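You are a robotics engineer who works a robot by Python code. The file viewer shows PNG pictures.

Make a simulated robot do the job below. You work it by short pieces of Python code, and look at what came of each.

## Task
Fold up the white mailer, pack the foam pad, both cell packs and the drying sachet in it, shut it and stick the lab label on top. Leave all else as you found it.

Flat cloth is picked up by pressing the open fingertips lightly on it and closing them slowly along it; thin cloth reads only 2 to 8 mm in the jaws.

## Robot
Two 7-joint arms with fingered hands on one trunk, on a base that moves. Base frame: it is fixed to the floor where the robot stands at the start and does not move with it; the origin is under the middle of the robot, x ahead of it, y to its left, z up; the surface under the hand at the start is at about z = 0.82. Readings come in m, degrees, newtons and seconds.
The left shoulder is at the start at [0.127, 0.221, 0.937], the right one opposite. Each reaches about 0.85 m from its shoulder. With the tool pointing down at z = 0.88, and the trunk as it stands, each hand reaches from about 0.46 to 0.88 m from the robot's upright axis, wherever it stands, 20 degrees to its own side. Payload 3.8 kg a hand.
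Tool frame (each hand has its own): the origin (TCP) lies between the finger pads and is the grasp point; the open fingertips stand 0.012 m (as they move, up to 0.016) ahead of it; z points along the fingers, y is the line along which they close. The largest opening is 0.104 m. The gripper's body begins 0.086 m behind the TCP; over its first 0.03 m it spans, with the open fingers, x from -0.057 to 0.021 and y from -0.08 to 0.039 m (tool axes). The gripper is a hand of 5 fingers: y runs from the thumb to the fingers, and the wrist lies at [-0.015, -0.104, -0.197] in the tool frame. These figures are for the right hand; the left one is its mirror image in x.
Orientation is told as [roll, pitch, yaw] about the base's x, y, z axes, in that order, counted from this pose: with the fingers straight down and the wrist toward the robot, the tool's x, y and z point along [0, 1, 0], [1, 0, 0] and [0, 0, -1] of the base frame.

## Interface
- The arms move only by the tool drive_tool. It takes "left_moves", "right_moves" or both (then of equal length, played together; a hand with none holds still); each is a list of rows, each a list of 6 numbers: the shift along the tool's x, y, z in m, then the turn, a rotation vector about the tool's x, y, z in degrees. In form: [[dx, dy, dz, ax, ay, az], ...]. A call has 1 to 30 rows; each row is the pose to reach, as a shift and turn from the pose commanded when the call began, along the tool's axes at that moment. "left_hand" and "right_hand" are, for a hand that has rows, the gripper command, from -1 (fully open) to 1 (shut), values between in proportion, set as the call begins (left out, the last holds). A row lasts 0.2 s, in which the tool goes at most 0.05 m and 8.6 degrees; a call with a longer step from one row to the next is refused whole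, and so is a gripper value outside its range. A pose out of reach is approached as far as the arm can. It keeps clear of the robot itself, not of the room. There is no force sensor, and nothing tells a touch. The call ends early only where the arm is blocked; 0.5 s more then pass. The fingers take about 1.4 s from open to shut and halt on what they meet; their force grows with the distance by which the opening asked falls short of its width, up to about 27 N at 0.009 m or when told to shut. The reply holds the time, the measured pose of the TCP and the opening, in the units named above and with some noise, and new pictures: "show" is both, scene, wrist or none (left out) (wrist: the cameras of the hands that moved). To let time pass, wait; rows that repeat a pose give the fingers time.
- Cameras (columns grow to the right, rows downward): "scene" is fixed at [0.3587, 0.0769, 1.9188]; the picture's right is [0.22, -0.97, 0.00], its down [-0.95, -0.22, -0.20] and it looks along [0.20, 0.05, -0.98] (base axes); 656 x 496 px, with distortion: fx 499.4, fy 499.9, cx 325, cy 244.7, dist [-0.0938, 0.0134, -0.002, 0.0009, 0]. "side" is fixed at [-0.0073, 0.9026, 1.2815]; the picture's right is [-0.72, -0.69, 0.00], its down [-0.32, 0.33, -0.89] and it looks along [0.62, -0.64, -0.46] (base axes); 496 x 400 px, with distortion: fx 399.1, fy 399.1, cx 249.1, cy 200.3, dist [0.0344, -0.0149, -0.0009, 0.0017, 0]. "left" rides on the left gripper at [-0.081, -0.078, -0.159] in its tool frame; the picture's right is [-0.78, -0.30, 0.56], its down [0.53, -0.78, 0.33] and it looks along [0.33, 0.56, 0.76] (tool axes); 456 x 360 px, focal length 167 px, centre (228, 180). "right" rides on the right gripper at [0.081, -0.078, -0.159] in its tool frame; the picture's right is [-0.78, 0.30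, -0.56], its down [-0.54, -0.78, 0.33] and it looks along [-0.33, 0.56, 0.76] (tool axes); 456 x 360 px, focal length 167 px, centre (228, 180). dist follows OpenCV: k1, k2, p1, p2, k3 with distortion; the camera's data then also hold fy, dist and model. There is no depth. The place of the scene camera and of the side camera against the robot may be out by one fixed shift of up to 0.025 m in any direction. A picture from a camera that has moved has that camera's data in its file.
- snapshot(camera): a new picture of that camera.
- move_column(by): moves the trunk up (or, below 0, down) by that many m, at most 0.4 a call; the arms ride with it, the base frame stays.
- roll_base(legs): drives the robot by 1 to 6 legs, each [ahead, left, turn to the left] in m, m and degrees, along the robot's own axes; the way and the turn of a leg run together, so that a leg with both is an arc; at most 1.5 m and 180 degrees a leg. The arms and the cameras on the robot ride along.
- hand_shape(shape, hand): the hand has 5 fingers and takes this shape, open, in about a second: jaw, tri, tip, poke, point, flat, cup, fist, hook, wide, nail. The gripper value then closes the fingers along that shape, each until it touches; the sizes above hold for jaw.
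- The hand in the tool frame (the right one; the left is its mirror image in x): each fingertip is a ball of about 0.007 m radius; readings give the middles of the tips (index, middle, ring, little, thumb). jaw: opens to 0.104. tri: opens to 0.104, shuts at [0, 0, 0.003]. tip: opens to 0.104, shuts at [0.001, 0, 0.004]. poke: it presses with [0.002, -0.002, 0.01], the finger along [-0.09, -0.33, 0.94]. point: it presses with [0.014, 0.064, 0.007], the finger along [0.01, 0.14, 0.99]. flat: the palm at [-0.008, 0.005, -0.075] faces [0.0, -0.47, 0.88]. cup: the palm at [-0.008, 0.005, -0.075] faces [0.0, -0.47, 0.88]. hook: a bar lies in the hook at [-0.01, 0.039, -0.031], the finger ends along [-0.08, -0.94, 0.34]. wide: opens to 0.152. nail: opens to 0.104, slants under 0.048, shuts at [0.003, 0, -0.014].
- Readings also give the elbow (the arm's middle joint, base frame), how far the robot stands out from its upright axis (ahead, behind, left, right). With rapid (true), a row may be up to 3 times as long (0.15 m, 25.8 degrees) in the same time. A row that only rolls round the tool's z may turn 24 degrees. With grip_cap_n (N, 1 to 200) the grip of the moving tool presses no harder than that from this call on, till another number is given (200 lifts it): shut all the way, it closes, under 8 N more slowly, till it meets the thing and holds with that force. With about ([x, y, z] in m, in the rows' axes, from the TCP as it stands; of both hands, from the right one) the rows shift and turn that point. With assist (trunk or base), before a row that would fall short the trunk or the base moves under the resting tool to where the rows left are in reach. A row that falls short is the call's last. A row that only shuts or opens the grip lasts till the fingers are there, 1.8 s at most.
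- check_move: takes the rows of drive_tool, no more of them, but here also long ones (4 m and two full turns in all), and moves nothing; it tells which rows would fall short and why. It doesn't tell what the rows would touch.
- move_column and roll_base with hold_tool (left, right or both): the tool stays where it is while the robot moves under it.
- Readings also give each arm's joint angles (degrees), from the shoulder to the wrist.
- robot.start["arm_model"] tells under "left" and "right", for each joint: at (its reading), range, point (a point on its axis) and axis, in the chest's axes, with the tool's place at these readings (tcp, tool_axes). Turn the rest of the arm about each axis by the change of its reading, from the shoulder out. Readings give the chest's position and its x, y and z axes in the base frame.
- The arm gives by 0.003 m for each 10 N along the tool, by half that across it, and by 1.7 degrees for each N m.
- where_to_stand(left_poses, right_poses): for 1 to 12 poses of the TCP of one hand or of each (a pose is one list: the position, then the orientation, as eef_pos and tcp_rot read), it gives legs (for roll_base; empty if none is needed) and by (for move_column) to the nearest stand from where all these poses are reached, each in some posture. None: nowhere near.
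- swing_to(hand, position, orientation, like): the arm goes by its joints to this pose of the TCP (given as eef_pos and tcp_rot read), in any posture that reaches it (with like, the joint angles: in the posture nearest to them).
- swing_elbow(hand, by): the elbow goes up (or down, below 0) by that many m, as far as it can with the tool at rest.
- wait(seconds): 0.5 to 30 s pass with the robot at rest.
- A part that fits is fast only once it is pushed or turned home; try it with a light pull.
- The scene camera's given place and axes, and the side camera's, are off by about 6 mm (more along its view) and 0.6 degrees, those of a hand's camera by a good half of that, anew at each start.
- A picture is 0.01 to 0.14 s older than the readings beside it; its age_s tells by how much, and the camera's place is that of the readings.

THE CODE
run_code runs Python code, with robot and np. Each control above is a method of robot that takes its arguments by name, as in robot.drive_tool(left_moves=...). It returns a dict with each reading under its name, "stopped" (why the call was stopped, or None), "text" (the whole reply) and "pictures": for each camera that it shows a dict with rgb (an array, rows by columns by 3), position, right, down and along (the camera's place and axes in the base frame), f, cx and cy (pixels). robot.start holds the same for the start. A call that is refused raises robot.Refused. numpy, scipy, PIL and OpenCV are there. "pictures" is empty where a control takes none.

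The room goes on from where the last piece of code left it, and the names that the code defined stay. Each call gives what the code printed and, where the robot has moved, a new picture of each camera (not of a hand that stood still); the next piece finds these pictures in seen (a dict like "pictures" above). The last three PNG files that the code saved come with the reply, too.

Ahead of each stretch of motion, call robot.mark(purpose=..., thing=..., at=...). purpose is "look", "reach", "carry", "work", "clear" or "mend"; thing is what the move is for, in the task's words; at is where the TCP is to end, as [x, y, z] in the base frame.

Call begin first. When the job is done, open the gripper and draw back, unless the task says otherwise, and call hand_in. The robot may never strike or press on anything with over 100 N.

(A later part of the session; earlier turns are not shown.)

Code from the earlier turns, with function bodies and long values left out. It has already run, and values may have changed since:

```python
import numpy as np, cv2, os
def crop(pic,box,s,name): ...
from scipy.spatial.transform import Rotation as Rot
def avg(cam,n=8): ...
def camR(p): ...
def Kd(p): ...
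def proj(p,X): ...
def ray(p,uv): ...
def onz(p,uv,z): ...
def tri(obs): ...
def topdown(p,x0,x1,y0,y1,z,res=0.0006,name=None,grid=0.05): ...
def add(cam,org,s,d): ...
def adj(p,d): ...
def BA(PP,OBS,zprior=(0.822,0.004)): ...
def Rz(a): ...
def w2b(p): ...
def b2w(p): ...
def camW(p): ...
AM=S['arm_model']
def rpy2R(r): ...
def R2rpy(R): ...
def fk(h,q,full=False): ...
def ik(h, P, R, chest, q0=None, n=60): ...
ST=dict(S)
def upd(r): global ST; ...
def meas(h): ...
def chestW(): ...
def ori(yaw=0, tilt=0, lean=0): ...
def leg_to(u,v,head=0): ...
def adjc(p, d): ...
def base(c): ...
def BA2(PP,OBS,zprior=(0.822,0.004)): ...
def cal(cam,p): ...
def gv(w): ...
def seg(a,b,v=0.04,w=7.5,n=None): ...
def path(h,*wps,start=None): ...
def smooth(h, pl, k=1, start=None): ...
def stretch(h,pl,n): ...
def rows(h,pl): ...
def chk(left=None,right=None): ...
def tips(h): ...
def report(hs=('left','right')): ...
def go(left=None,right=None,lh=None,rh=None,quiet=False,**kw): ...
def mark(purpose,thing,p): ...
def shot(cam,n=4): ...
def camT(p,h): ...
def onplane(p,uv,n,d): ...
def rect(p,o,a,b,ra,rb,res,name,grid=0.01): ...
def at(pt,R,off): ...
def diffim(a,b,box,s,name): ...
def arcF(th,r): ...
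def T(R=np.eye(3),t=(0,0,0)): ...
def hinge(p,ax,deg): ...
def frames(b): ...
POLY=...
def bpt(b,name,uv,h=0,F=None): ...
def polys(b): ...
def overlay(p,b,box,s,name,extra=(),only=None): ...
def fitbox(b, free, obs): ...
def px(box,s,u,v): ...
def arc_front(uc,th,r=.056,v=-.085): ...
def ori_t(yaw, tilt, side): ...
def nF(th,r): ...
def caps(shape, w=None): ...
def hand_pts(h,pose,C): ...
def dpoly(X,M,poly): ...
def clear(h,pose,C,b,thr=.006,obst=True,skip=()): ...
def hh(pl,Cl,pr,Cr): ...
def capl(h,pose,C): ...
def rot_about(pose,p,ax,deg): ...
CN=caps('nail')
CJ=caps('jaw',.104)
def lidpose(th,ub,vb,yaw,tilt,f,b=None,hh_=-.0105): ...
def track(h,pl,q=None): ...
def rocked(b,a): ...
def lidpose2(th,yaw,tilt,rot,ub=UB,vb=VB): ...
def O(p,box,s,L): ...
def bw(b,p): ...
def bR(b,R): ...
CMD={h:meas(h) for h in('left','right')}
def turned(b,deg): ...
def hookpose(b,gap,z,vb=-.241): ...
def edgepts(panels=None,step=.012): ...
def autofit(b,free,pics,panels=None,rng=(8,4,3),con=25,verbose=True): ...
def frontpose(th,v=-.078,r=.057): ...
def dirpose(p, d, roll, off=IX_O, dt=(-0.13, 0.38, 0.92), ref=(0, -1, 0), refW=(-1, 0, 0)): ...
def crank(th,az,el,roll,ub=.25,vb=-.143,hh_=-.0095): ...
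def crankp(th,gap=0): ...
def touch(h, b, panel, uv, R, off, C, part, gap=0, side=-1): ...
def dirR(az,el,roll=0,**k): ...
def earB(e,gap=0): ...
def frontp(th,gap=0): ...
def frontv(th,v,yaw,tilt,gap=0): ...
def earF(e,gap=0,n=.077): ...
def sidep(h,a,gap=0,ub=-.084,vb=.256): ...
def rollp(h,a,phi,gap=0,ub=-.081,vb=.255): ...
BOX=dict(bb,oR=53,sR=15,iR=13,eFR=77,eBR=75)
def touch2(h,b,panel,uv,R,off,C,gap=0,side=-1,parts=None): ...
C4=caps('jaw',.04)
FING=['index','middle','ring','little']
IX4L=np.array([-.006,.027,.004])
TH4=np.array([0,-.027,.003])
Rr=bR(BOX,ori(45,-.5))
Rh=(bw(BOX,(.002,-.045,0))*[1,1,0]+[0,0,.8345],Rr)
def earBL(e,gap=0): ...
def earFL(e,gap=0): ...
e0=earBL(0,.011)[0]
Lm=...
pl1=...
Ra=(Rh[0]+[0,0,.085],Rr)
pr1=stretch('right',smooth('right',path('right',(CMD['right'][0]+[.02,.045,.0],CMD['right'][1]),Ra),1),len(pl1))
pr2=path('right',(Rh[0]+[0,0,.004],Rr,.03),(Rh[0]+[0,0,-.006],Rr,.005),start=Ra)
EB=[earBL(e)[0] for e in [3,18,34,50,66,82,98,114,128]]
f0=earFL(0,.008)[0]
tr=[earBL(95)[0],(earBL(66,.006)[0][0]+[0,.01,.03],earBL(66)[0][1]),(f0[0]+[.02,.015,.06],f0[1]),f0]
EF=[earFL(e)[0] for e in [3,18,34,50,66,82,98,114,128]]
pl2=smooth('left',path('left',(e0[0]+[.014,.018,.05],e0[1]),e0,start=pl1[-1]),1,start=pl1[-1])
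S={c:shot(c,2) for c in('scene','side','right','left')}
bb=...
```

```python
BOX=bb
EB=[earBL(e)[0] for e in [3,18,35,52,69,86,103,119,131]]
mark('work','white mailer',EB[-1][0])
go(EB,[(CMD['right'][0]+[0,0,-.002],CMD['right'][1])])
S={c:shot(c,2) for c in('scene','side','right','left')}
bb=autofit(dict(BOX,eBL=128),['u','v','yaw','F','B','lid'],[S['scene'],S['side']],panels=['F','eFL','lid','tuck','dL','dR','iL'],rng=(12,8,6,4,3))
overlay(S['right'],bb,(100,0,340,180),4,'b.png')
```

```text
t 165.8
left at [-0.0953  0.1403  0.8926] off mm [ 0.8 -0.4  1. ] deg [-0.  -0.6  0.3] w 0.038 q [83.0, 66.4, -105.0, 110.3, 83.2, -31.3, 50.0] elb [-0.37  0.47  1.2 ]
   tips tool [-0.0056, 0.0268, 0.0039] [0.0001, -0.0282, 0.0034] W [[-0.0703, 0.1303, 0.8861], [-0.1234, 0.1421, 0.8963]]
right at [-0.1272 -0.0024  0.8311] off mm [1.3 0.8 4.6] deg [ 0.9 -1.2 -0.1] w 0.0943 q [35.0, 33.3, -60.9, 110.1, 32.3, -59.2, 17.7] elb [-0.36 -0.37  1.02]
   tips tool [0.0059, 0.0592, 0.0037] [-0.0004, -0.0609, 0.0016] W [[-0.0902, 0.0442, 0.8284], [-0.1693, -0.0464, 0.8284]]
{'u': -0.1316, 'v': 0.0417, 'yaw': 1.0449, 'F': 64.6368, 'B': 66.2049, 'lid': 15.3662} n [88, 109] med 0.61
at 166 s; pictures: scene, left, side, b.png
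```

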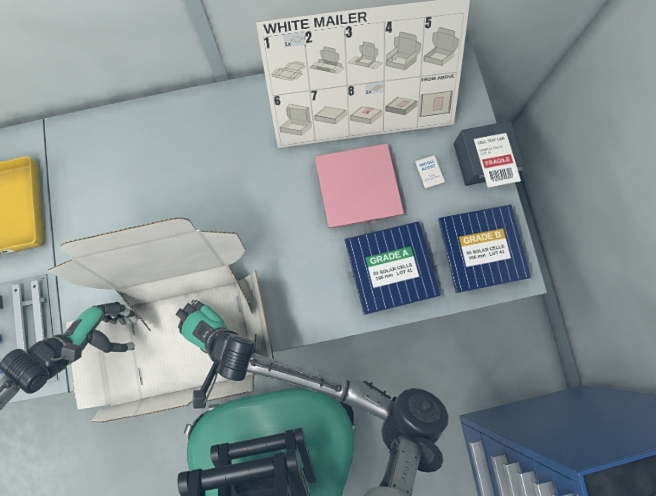

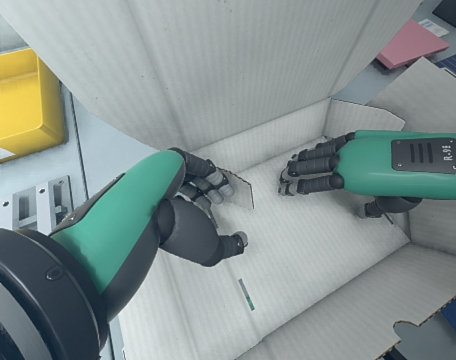

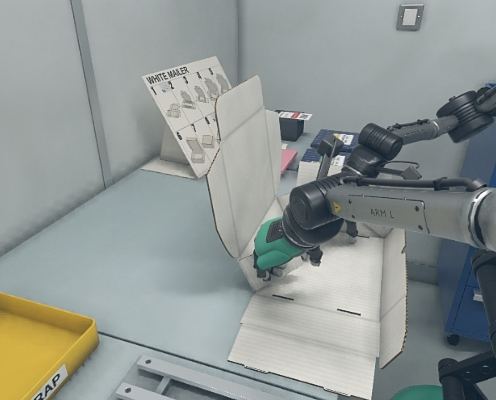

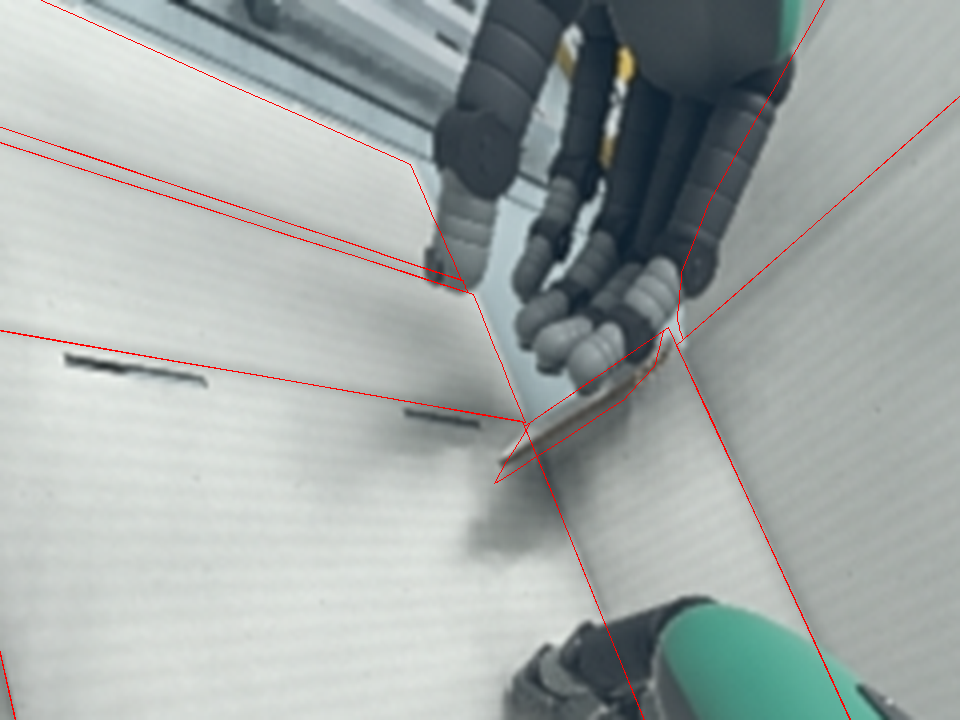

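```python
BOX=dict(bb,eBL=62,B=65)
f0=earFL(0,.008)[0]
a1=earBL(92)[0]; a2=earBL(68,.004)[0]; a2=(a2[0]+[-.008,.004,.012],a2[1])
pl=smooth('left',path('left',a1,a2,(f0[0]+[-.002,.004,.058],f0[1]),f0+(.03,)),1)
for a in pl: print(a[0].round(3),clear('left',a,C4,BOX,.010))
t=robot.check_move(left_moves=rows('left',pl))['text']; print(t[:100])
if 'every row' in t:
    mark('reach','white mailer',f0[0]); go(pl)
    S={c:shot(c,2) for c in('scene','side','right','left')}
    bb=autofit(BOX,['u','v','yaw','F','B','lid'],[S['scene'],S['side']],panels=['F','eFL','lid','tuck','dL','dR','iL'],rng=(8,6,4,3))
    overlay(S['left'],bb,(0,0,456,360),2,'b.png')
```

```text
[-0.103  0.162  0.891] {'ring/eBL': -8, 'middle/eBL': -2, 'little/eBL': -5}
[-0.108  0.187  0.892] {'ring/eBL': -3, 'middle/eBL': -9, 'index/eBL': 2}
[-0.115  0.21   0.896] {'middle/eBL': -2, 'index/eBL': -8}
[-0.129  0.22   0.9  ] {'middle/eBL': 5, 'index/eBL': -4}
[-0.147  0.221  0.904] {}
[-0.165  0.222  0.907] {}
[-0.183  0.223  0.911] {}
[-0.201  0.225  0.914] {}
[-0.22   0.226  0.918] {}
[-0.238  0.227  0.921] {}
[-0.251  0.227  0.917] {}
[-0.255  0.226  0.896] {'thumb/eFL': 4}
[-0.254  0.224  0.867] {'thumb/eFL': 9}
left hand would fall short: row 11 (row 11: joint 4 at its end (1 is at the shoulder); short by 0.00
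at 168 s; pictures: scene, side
```

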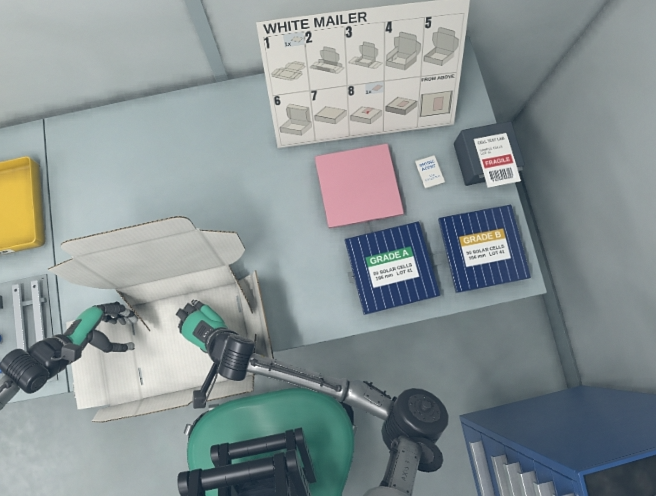

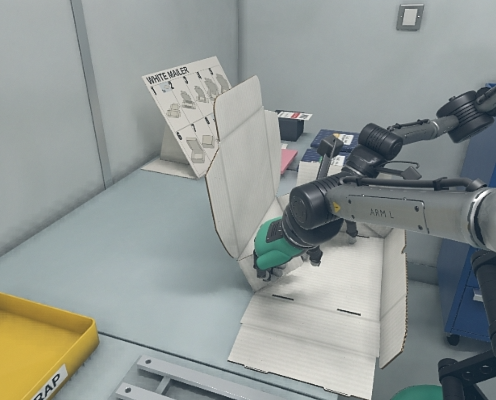

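```python
def earFL(e,gap=0):
    b=dict(BOX,F=np.interp(e,[0,20,60,125],[BOX['F'],73,71,65]),eFL=e)
    return touch2('left',b,'eFL',(-.1015-.046,.1225+.076),bR(BOX,ori(-(38+.5*e),18,-18+.14*e)),TH4,C4,gap,parts=['thumb']),b
f0=earFL(0,.009)[0]
pl=smooth('left',path('left',a1,a2,(f0[0]+[-.004,.006,.055],f0[1]),f0+(.03,)),1)
for a in pl[-4:]: print(a[0].round(3),clear('left',a,C4,BOX,.010))
E=[3,18,35,52,69,86,103,119,133]
print([(clear('left',earFL(e)[0],C4,earFL(e)[1],.008),hh(earFL(e)[0],C4,meas('right'),CJ)[0]) for e in E])
t=robot.check_move(left_moves=rows('left',pl+[earFL(e)[0] for e in E]))['text']; print(t[:200])
if 'every row' in t:
    mark('reach','white mailer',f0[0]); go(pl)
    S={c:shot(c,2) for c in('scene','side','right','left')}
    bb=autofit(BOX,['u','v','yaw','F','B','lid'],[S['scene'],S['side']],panels=['F','eFL','lid','tuck','dL','dR','iL'],rng=(8,6,4,3))
    overlay(S['left'],bb,(0,0,456,360),2,'b.png')
```

```text
[-0.233  0.229  0.916] {}
[-0.251  0.23   0.912] {}
[-0.255  0.229  0.892] {'thumb/eFL': 6}
[-0.253  0.226  0.865] {}
[({'thumb/eFL': 1}, 185), ({'thumb/eFL': 1}, 170), ({'thumb/eFL': 1}, 151), ({'thumb/eFL': 1}, 131), ({'thumb/eFL': 1}, 110), ({'thumb/eFL': 1}, 88), ({'thumb/eFL': 1}, 67), ({'thumb/eFL': 1}, 53), ({'thumb/eFL': 1}, 45)]
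every row is in reach
left fingertips at the last pose, as now bent (base frame): [[0.214, 0.357, 0.905], [0.231, 0.36, 0.906], [0.247, 0.363, 0.91], [0.261, 0.368, 0.922], [0.21, 0.41, 0.889]]
t 173.1
left at [-0.2551  0.2256  0.8634] off mm [-1.8  0.1 -1.4] deg [-0.1 -0.4 -0. ] w 0.0385 q [101.6, 108.9, -144.4, 129.2, 138.0, -13.9, -71.4] elb [-0.58  0.5   1.2 ]
   tips tool [-0.0056, 0.0268, 0.0039] [0.0001, -0.0282, 0.0034] W [[-0.2361, 0.2064, 0.8696], [-0.2777, 0.2382, 0.8518]]
{'u': -0.1318, 'v': 0.0419, 'yaw': 0.8104, 'F': 65.1774, 'B': 64.7409, 'lid': 16.1585} n [75, 94] med 0.49
at 174 s; pictures: scene, left, side, b.png
```

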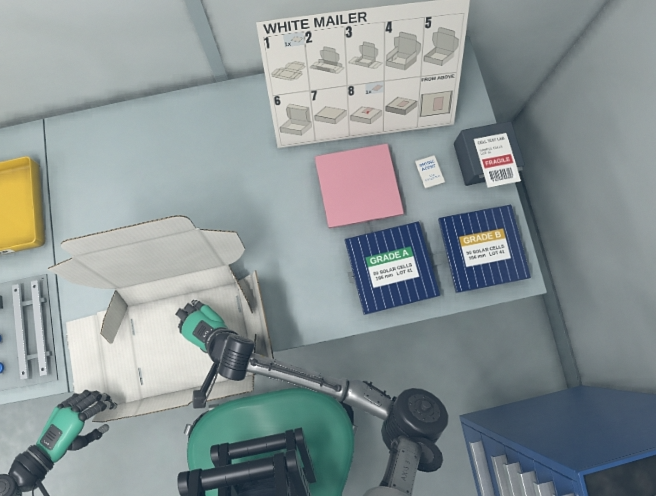

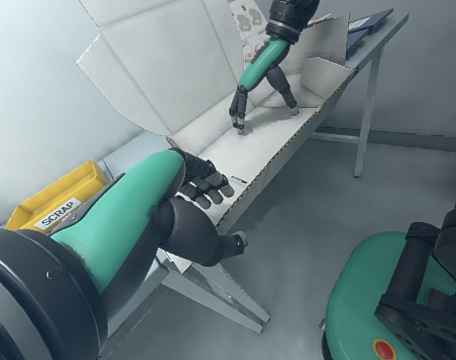

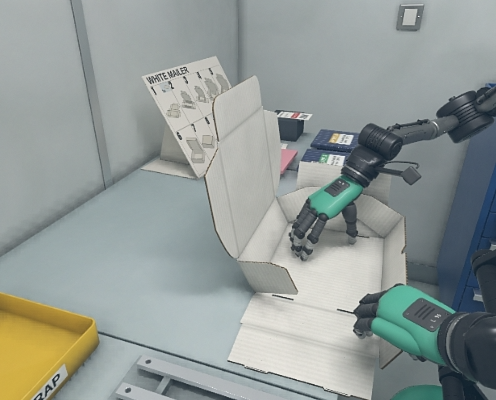

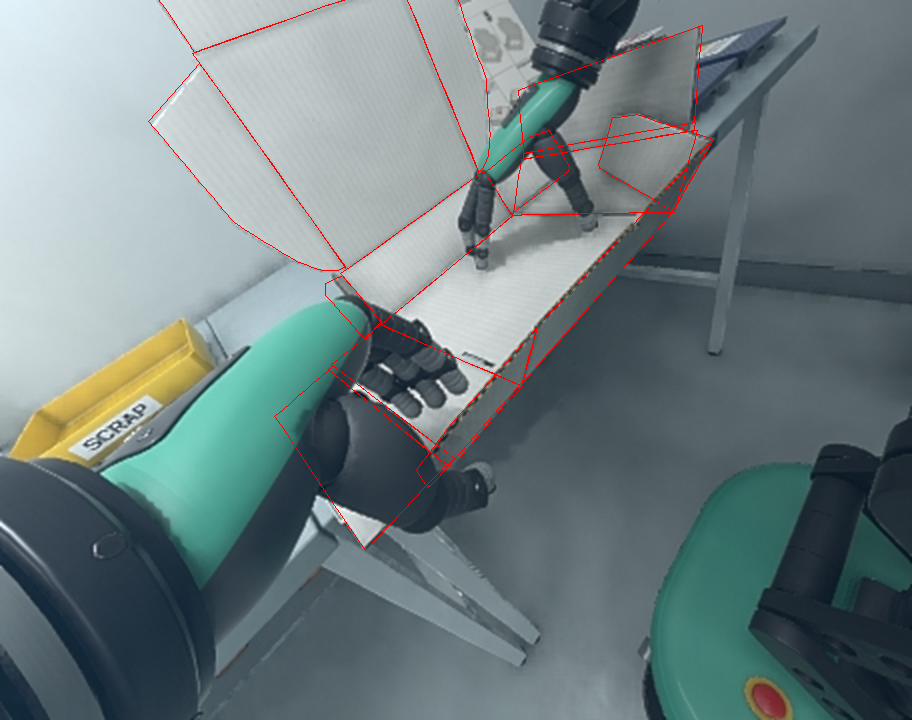

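```python
BOX=dict(bb,yaw=.95)
EF=[earFL(e)[0] for e in E]
mark('work','white mailer',EF[-1][0]); go(EF); report(('right',))
S={c:shot(c,2) for c in('scene','side','right','left')}
bb=autofit(dict(BOX,eFL=128),['u','v','yaw','B','lid','eBL'],[S['scene'],S['side']],panels=['lid','tuck','dL','dR','iL','eBL'],rng=(12,8,6,4,3))
overlay(S['right'],bb,(0,0,340,220),3,'b.png'); overlay(S['scene'],bb,(40,220,360,450),3,'a.png')
```

```text
Traceback (most recent call last):
  File "code101", line 3, in <module>
    mark('work','white mailer',EF[-1][0]); go(EF); report(('right',))
                                           ~~^^^^
  File "code13", line 58, in go
    r=upd(robot.drive_tool(**a))
          ~~~~~~~~~~~~~~~~^^^^^
Refused: row 3 steps farther than a row can; nothing moved
at 174 s; pictures: scene, side
```

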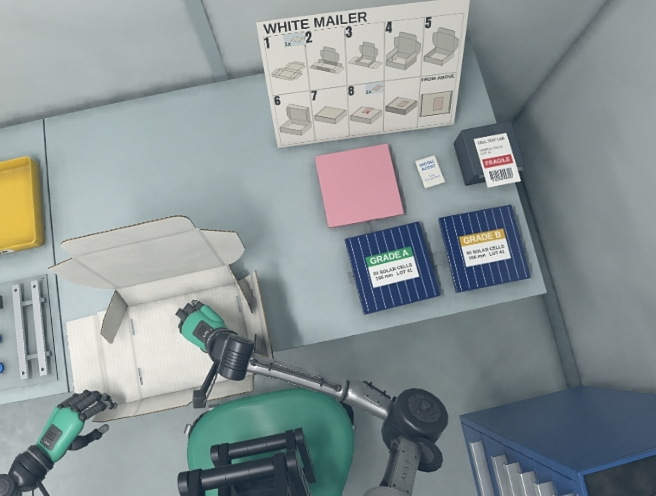

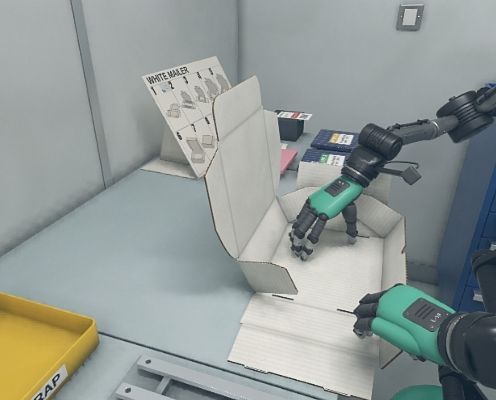

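```python
EF=[earFL(e)[0] for e in np.linspace(3,133,10)]
go(EF); report(('right',))
S={c:shot(c,2) for c in('scene','side','right','left')}
bb=autofit(dict(BOX,eFL=128),['u','v','yaw','B','lid','eBL'],[S['scene'],S['side']],panels=['lid','tuck','dL','dR','iL','eBL'],rng=(12,8,6,4,3))
overlay(S['right'],bb,(0,0,340,220),3,'b.png'); overlay(S['scene'],bb,(40,220,360,450),3,'a.png')
```

```text
t 178.2
left at [-0.2     0.0949  0.9002] off mm [ 2.4 -1.  -1. ] deg [ 0.2 -0.5 -0. ] w 0.0391 q [89.8, 62.6, -115.7, 111.0, 142.5, -44.1, -94.1] elb [-0.36  0.46  1.21]
   tips tool [-0.0056, 0.0268, 0.0039] [0.0001, -0.0276, 0.0027] W [[-0.2118, 0.0702, 0.9045], [-0.1938, 0.1196, 0.8892]]
right at [-0.1251 -0.0026  0.8333] off mm [3.5 0.7 6.8] deg [ 1.2 -1.4 -0.1] w 0.0954 q [35.0, 33.3, -60.8, 110.1, 32.2, -59.1, 17.8] elb [-0.36 -0.37  1.02]
   tips tool [0.0059, 0.0592, 0.0037] [-0.0003, -0.0605, 0.0005] W [[-0.0881, 0.0441, 0.8309], [-0.167, -0.0462, 0.8314]]
{'u': -0.1295, 'v': 0.0434, 'yaw': 0.168, 'B': 64.6985, 'lid': 16.142, 'eBL': 68.6549} n [61, 84] med 0.49
at 179 s; pictures: scene, left, side, b.png, a.png
```

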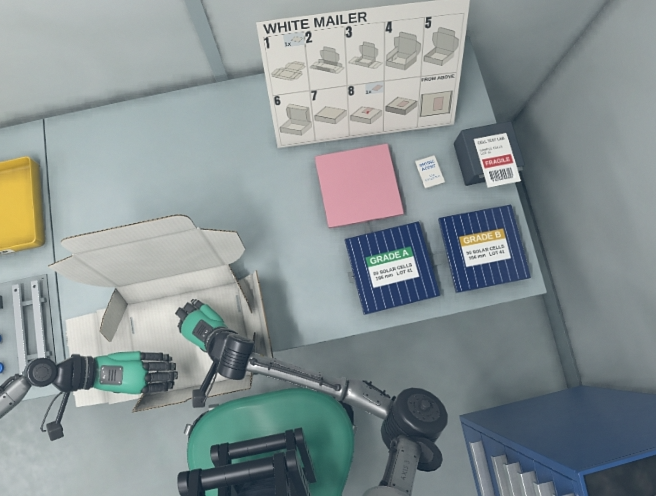

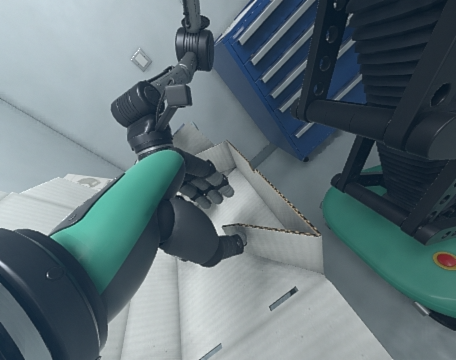

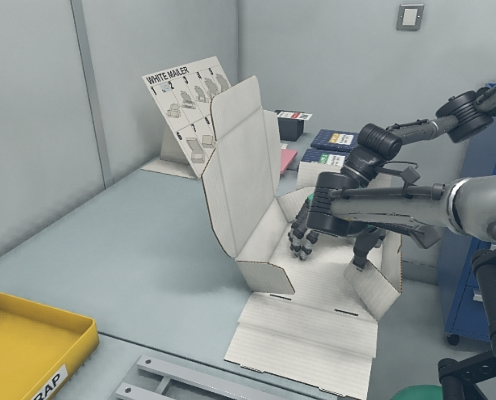

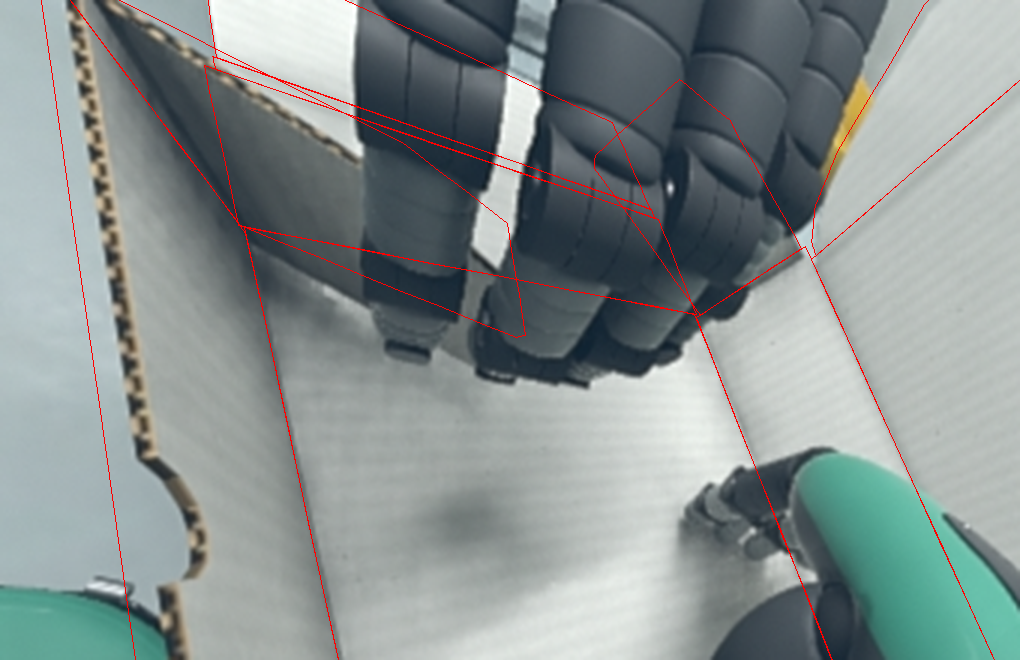

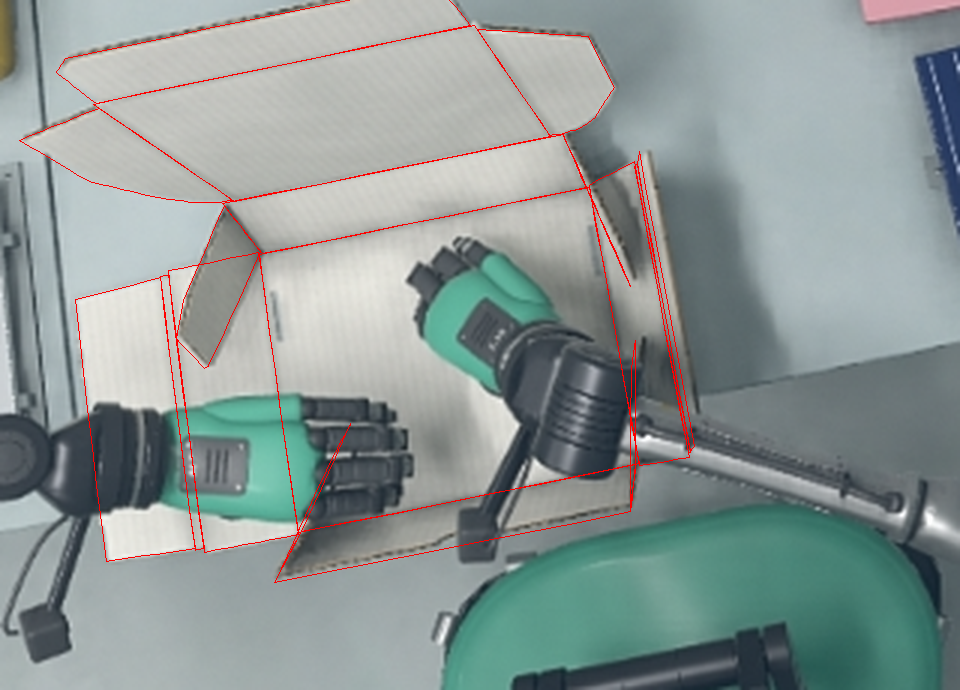

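```python
BOX=dict(bb,eFL=70,F=65)
Rf=bR(BOX,ori(-90,35,0))
Lf=lambda z,du=0,dv=0:(bw(BOX,(-.0075+du,.15+dv,0))*[1,1,0]+[0,0,z],Rf)
a1=earFL(108)[0]; a2=earFL(80,.002)[0]; a2=(a2[0]+[.004,0,.012],bR(BOX,ori(-88,26,-4)))
pl=smooth('left',path('left',a1+(.04,9),a2,Lf(.94)),1)
for a in pl: print(a[0].round(3),clear('left',a,C4,BOX,.010),hh(a,C4,meas('right'),CJ))
CF=caps('flat')
for z in(.94,.85,.82): print(hh(Lf(z),CF,meas('right'),CJ),clear('left',Lf(z),CF,BOX,.02))
t=robot.check_move(left_moves=rows('left',pl+[Lf(.88),Lf(.818)]))['text']; print(t[:200])
if 'every row' in t:
    mark('reach','white mailer',Lf(.82)[0]); go(pl,quiet=True)
    upd(robot.hand_shape(shape='flat',hand='left')); report(); print(ST['left_fingertips'])
    S={c:shot(c,2) for c in('scene','side','right','left')}
    def capsl(h,C): 
        p,R=meas(h); m=np.array([-1,1,1]) if h=='left' else 1
        return [[p+R@(a*m),p+R@(b*m)] for a,b,r,n in C]
    overlay(S['scene'],BOX,(20,260,240,440),4,'a.png',capsl('left',CF),only=('eFL','eBL'))
    overlay(S['right'],BOX,(60,0,340,180),3.4,'b.png',capsl('left',CF),only=('eFL','eBL'))
    overlay(S['left'],BOX,(0,0,456,360),2,'c.png',capsl('left',CF),only=('eFL','eBL'))
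```

```text
[-0.191  0.112  0.903] {} (53, 'little', 'palm')
[-0.182  0.129  0.906] {} (65, 'ring', 'palm')
[-0.175  0.148  0.909] {'thumb/eFL': 2} (83, 'ring', 'palm')
[-0.167  0.166  0.916] {'thumb/eFL': -5} (102, 'middle', 'palm')
[-0.153  0.181  0.927] {'thumb/eFL': 7} (119, 'middle', 'palm')
[-0.137  0.193  0.94 ] {} (134, 'middle', 'index')
(123, 'finger', 'palm') {}
(77, 'finger', 'index') {'palm/eBL': 12, 'finger/eBL': 10, 'thumb/eFL': 1, 'finger/eFL': 20}
(68, 'finger', 'index') {'palm/eBL': 2, 'finger/eBL': -7, 'thumb/eFL': -10, 'palm/eFL': 11, 'finger/eFL': 6}
every row is in reach
left fingertips at the last pose, as now bent (base frame): [[0.238, 0.476, 0.83], [0.253, 0.483, 0.83], [0.267, 0.491, 0.834], [0.279, 0.502, 0.845], [0.224, 0.52, 0.799]]
left at [-0.1369  0.1956  0.9391] off mm [ 0.5  2.2 -0.9] deg [-0.3 -0.2  0.2] w 0.0962 q [72.4, 72.1, -97.0, 92.8, 164.8, -61.5, -111.3] elb [-0.4   0.48  1.19]
   tips tool [-0.0109, 0.0917, -0.02] [-0.0476, 0.0533, -0.0465] W [[-0.1477, 0.1322, 1.0084], [-0.1847, 0.1787, 1.0076]]
right at [-0.1244 -0.0016  0.8332] off mm [4.1 1.6 6.7] deg [ 1.1 -1.3 -0. ] w 0.0956 q [34.7, 33.0, -61.2, 109.0, 32.1, -58.3, 17.5] elb [-0.37 -0.37  1.02]
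   tips tool [0.0059, 0.0592, 0.0037] [-0.0003, -0.0605, 0.0005] W [[-0.0875, 0.0451, 0.8307], [-0.1662, -0.0453, 0.8314]]
[[-0.0109, 0.0917, -0.02], [0.0108, 0.1032, -0.0164], [0.0326, 0.0935, -0.0205], [0.0541, 0.0728, -0.0321], [-0.0476, 0.0533, -0.0465]]
at 184 s; pictures: scene, left, side, a.png, b.png, c.png
```

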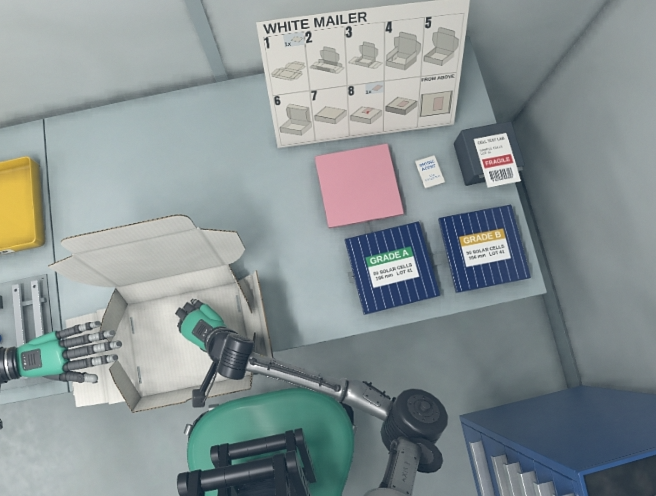

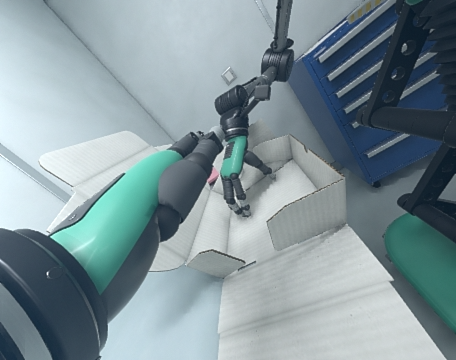

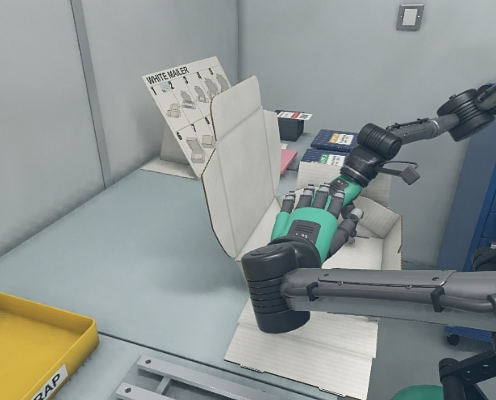

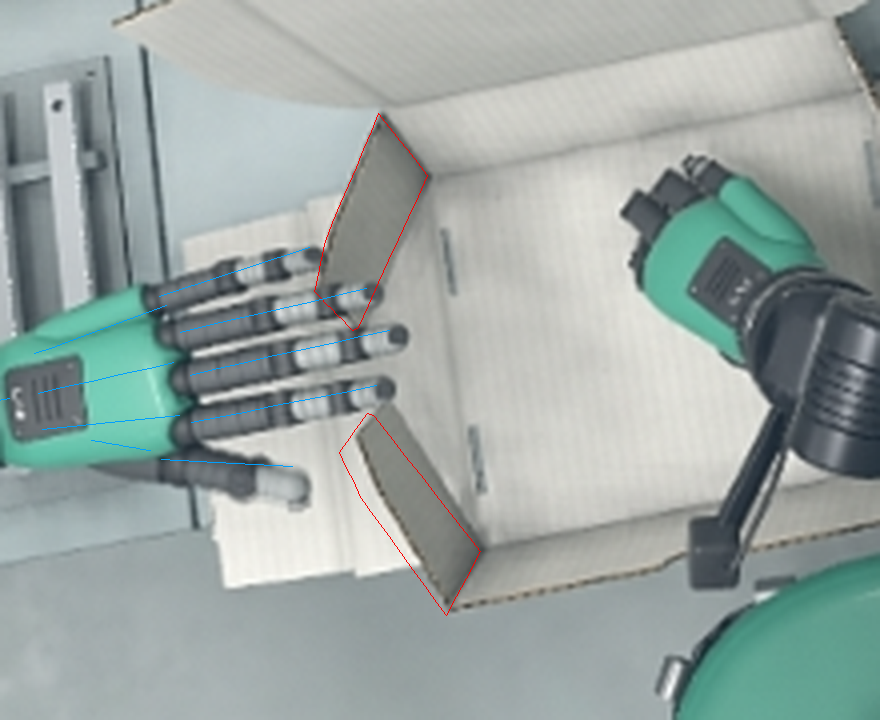

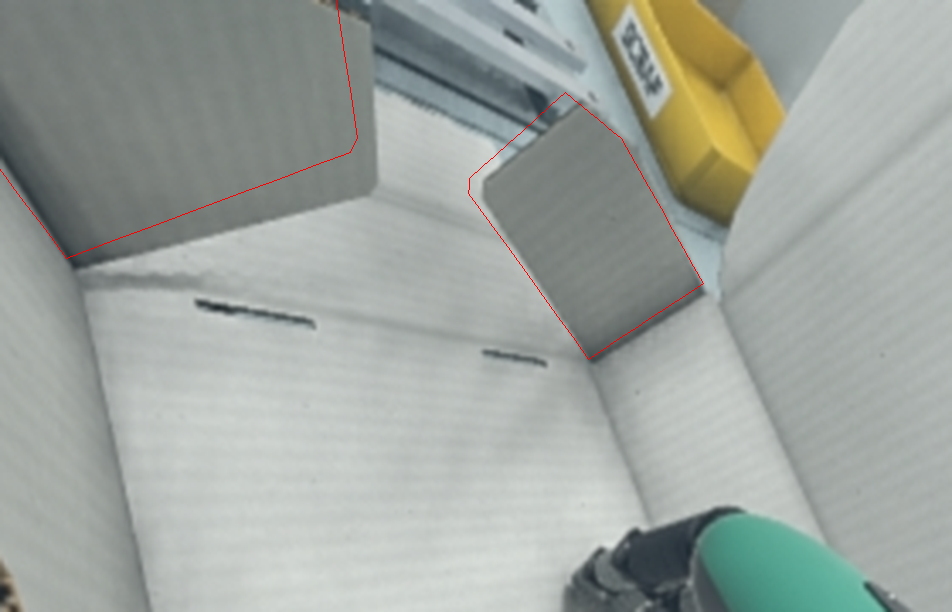

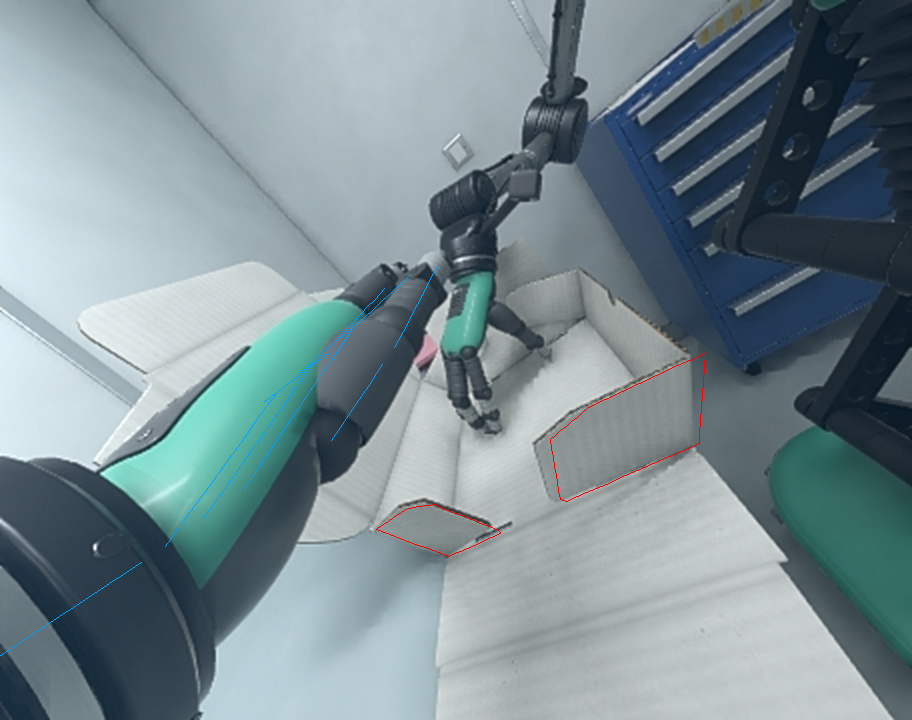

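```python
bb=autofit(dict(BOX,F=69,eFL=74,eBL=66),['u','v','yaw','F','B','lid','eFL','eBL'],[S['scene'],S['side'],S['right'],S['left']],panels=['lid','tuck','dL','dR','iL','F'],rng=(6,4,3)) if 0 else dict(BOX)
bx=(20,260,240,440)
obs=O(S['scene'],bx,4,[('eFL',(-.1527,.2197),(358,437)),('eFL',(-.169,.1225),(450,607)),('eBL',(.1527,.2197),(317,291)),('eBL',(.169,.1225),(381,116))])
obs+=O(S['left'],(0,0),2,[('eFL',(-.1527,.2197),(533,443)),('eFL',(-.108,.2197),(548,497)),('eFL',(-.169,.1225),(690,359))])
obs+=O(S['right'],(60,0),3.4,[('eBL',(.1527,.2197),(580,103)),('eBL',(.108,.2197),(484,181)),('eFL',(-.108,.2197),(378,185))])
bb=fitbox(bb,['F','B','eFL','eBL'],obs); BOX=dict(bb,B=65)
CF=[c for c in caps('flat') if c[3] not in('finger','thumb')]
Mf=[(.012,.026,-.075),(-.009,.028,-.074),(-.029,.026,-.075),(-.047,.02,-.08)]
for m,t,n in zip(Mf,ST['left_fingertips'],FING): CF.append((np.array(m),np.array(t)*[-1,1,1],.008,n))
CF.append((np.array([.028,0,-.078]),np.array(ST['left_fingertips'][4])*[-1,1,1],.0095,'thumb'))
def Lf(z,lean=0,du=0,dv=0):
    R=bR(BOX,ori(-83,35,lean)); 
    return at(bw(BOX,(du,.142+dv,0))*[1,1,0]+[0,0,z],R,np.array([.005,.57*.07,-.82*.07]))   # z = height of the finger axes
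def land(pose,ear,key):
    for a in np.arange(55,96,.5):
        b=dict(BOX,**{key:a}); X,r,N=hand_pts('left',pose,CF); F=frames(b)
        zt=max(bpt(b,ear,p,0,F)[2] for p in POLY[ear])
        d=dpoly(X+[0,0,0],F[ear],POLY[ear])-r; d2=dpoly(X+[0,0,.01],F[ear],POLY[ear])-r
        if d.min()>0 and d2.min()>d.min(): i=d.argmin(); return float(a),str(N[i]),(np.linalg.inv(F['base'])@np.r_[X[i],1])[:3].round(3).tolist()
for z,l in[(.912,0),(.905,0),(.9,-4),(.897,-7),(.895,-8),(.891,0),(.889,2)]:
    print(z,l,land(Lf(z,l),'eFL','F'),land(Lf(z,l),'eBL','B'))
print(AM['left']['range'])
```

```text
{'F': 70.3259, 'B': 62.3793, 'eFL': 76.2004, 'eBL': 72.6214} res [ 0.5 -2.3 -1.6 -0.5  1.6 -1.2 -0.5 -1.6  1.5 -0.4  2.6 -0.1  1.5 -2.
  0.  -1.4 -1.5  0.1  0.3  0.4]
0.912 0 (75.5, 'thumb', [-0.046, 0.14, 0.088]) (55.0, 'little', [0.044, 0.151, 0.094])
0.905 0 (82.5, 'thumb', [-0.046, 0.14, 0.081]) (74.0, 'little', [0.045, 0.146, 0.087])
0.9 -4 (84.0, 'thumb', [-0.046, 0.14, 0.079]) (83.5, 'little', [0.046, 0.142, 0.078])
0.897 -7 (85.0, 'thumb', [-0.046, 0.14, 0.078]) (89.5, 'little', [0.046, 0.141, 0.073])
0.895 -8 (86.0, 'thumb', [-0.046, 0.14, 0.077]) (93.0, 'little', [0.047, 0.137, 0.069])
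0.891 0 None (90.0, 'little', [0.047, 0.137, 0.071])
0.889 2 None (90.5, 'little', [0.047, 0.137, 0.071])
[[-66.0, 170.0], [-23.0, 147.0], [-147.0, 147.0], [2.0, 144.0], [-164.0, 164.0], [-115.0, 115.0], [-172.0, 172.0]]
at 184 s; pictures: none, as the robot has not moved
```

```python
pl=path('left',Lf(.925,3)+(.035,),Lf(.903,4)+(.008,))
t=robot.check_move(left_moves=rows('left',pl+[Lf(.893,6),Lf(.886,-4)]))['text']; print(t[:200])
if 'every row' in t:
    mark('work','white mailer',Lf(.896,6)[0]); go(pl); print(ST['left_fingertips'])
    S={c:shot(c,2) for c in('scene','side','right','left')}
    bb=autofit(dict(BOX,F=86,B=74),['u','v','yaw','F','B','lid'],[S['scene'],S['side']],panels=['lid','tuck','dL','dR','iL','F'],rng=(20,12,6,4,3))
    overlay(S['scene'],bb,(20,220,320,440),3.2,'a.png')
    overlay(S['right'],bb,(60,0,340,180),3.4,'b.png',only=('eFL','eBL'))
    overlay(S['left'],bb,(100,40,400,280),3,'c.png',only=('eFL','eBL','eFR','F'))
```

```text
every row is in reach
left fingertips at the last pose, as now bent (base frame): [[0.263, 0.433, 0.893], [0.289, 0.435, 0.892], [0.302, 0.454, 0.89], [0.308, 0.487, 0.886], [0.216, 0.456, 0.89]]
t 187.6
left at [-0.1271  0.1857  0.8328] off mm [ 2.9  0.5 -0.1] deg [-0.1 -0.2 -0.1] w 0.0962 q [45.0, 64.1, -77.3, 83.6, 162.2, -54.3, -122.5] elb [-0.4   0.46  1.12]
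   tips tool [-0.012, 0.0962, -0.0253] [-0.0391, 0.0581, -0.0476] W [[-0.1365, 0.1198, 0.9077], [-0.1685, 0.1602, 0.9021]]
[[-0.012, 0.0962, -0.0253], [0.0109, 0.1061, -0.0194], [0.0323, 0.0979, -0.0233], [0.0549, 0.0764, -0.0364], [-0.0391, 0.0581, -0.0476]]
{'u': -0.128, 'v': 0.0428, 'yaw': 0.4876, 'F': 260.9326, 'B': 63.2036, 'lid': 29.5116} n [33, 41] med 0.5
at 188 s; pictures: scene, left, side, a.png, b.png, c.png
```

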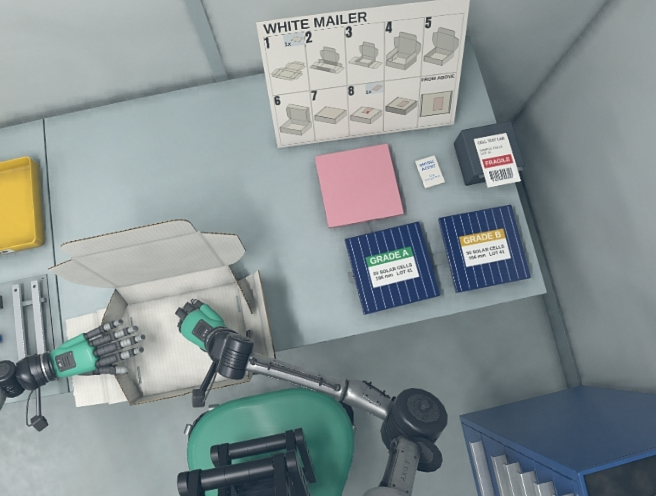

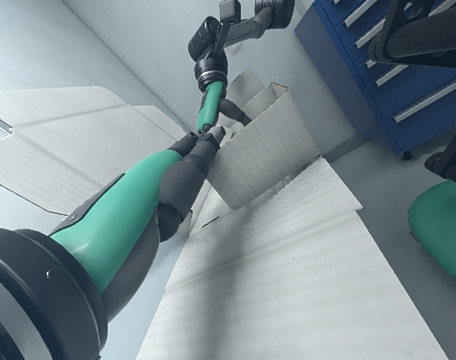

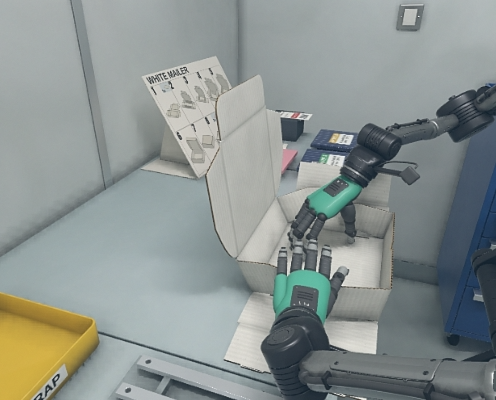

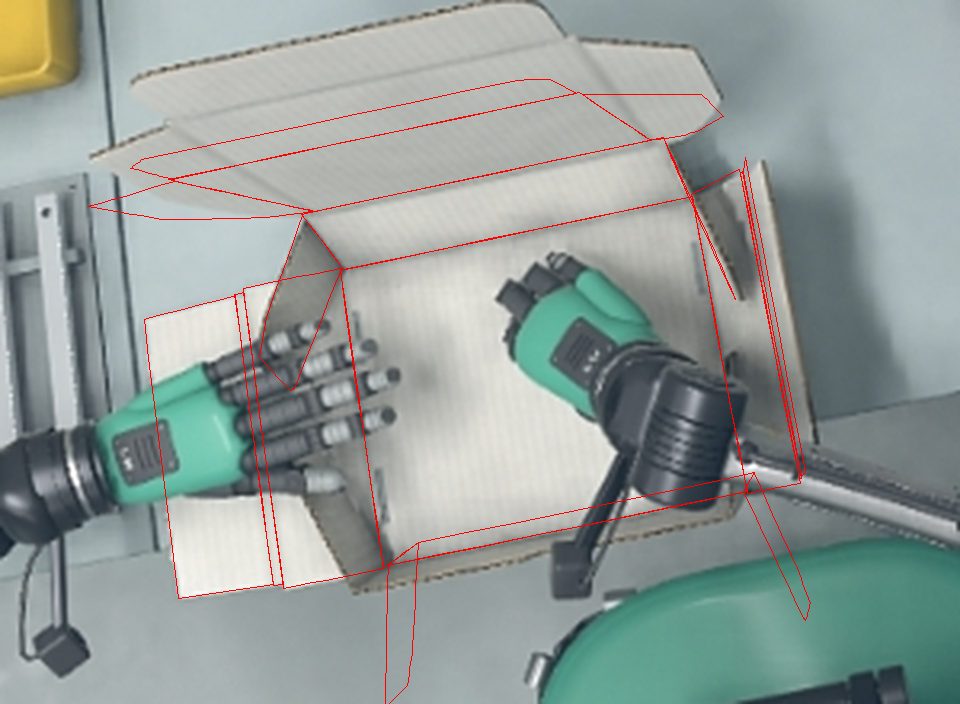

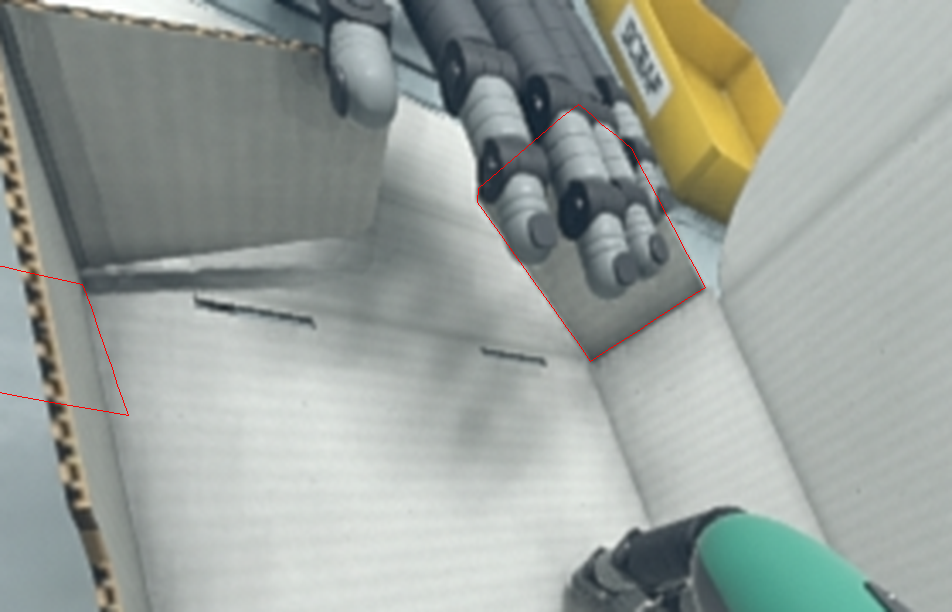

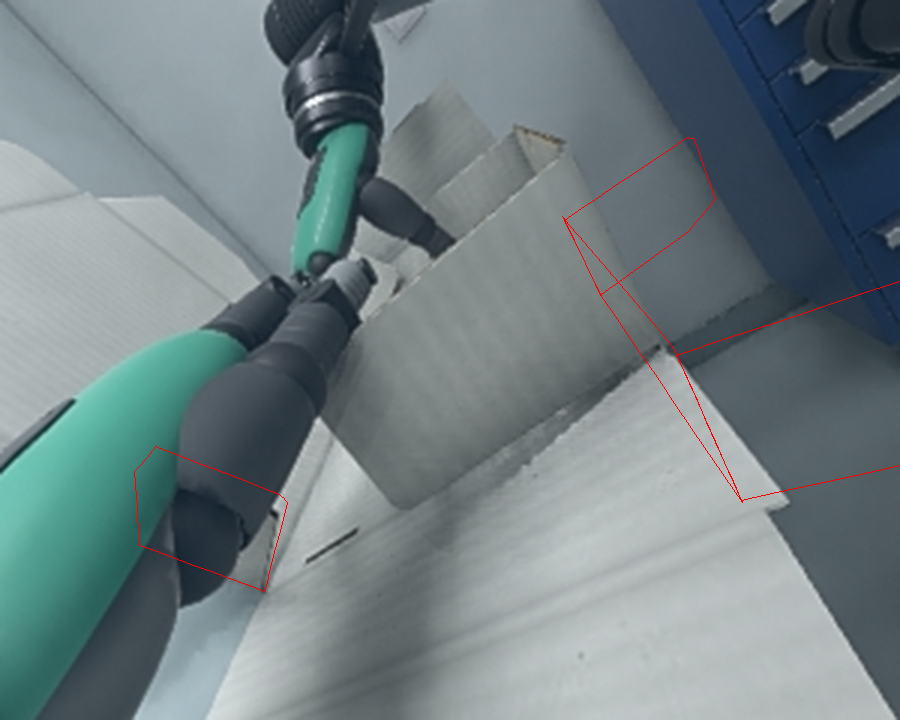

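```python
pl=path('left',Lf(.8915,6,-.002)+(.006,))
go(pl); print(ST['left_fingertips'])
S={c:shot(c,2) for c in('scene','side','right','left')}
def lidfit(b,pics=('scene','side')):
    best=None
    for B0 in(b['B']-12,b['B']-6,b['B'],b['B']+6,b['B']+12):
        E=autofit(dict(b,B=B0),['B'],[S[c] for c in pics],panels=['lid','tuck','dL','dR'],rng=(10,6,3),verbose=True)
    return E
_=lidfit(dict(BOX,B=77))
b3=dict(BOX,F=91,B=77,oR=47,eFR=88,eBR=82,eFL=72,eBL=70)
overlay(S['scene'],b3,(20,220,320,440),3.2,'a.png')
overlay(S['right'],b3,(0,0,456,360),2,'b.png')
overlay(S['side'],b3,(180,60,440,400),2.6,'c.png')
```

```text
t 191.1
left at [-0.1261  0.1857  0.8224] off mm [3.5 0.3 0.9] deg [-0.2  0.5  0.1] w 0.0962 q [39.7, 62.2, -71.1, 81.9, 159.2, -55.0, -123.0] elb [-0.41  0.46  1.11]
   tips tool [-0.012, 0.0962, -0.0253] [-0.0392, 0.0583, -0.0475] W [[-0.1371, 0.1198, 0.897], [-0.1691, 0.1598, 0.8907]]
[[-0.012, 0.0962, -0.0253], [0.0109, 0.1061, -0.0194], [0.0323, 0.0979, -0.0233], [0.0548, 0.0749, -0.0361], [-0.0392, 0.0583, -0.0475]]
{'B': 64.9099} n [5, 23] med 1.38
{'B': 69.9681} n [40, 4] med 1.08
{'B': 74.1781} n [37, 39] med 0.51
{'B': 82.83} n [46, 21] med 1.15
{'B': 88.8175} n [22, 13] med 1.24
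at 192 s; pictures: scene, left, side, a.png, b.png, c.png
```

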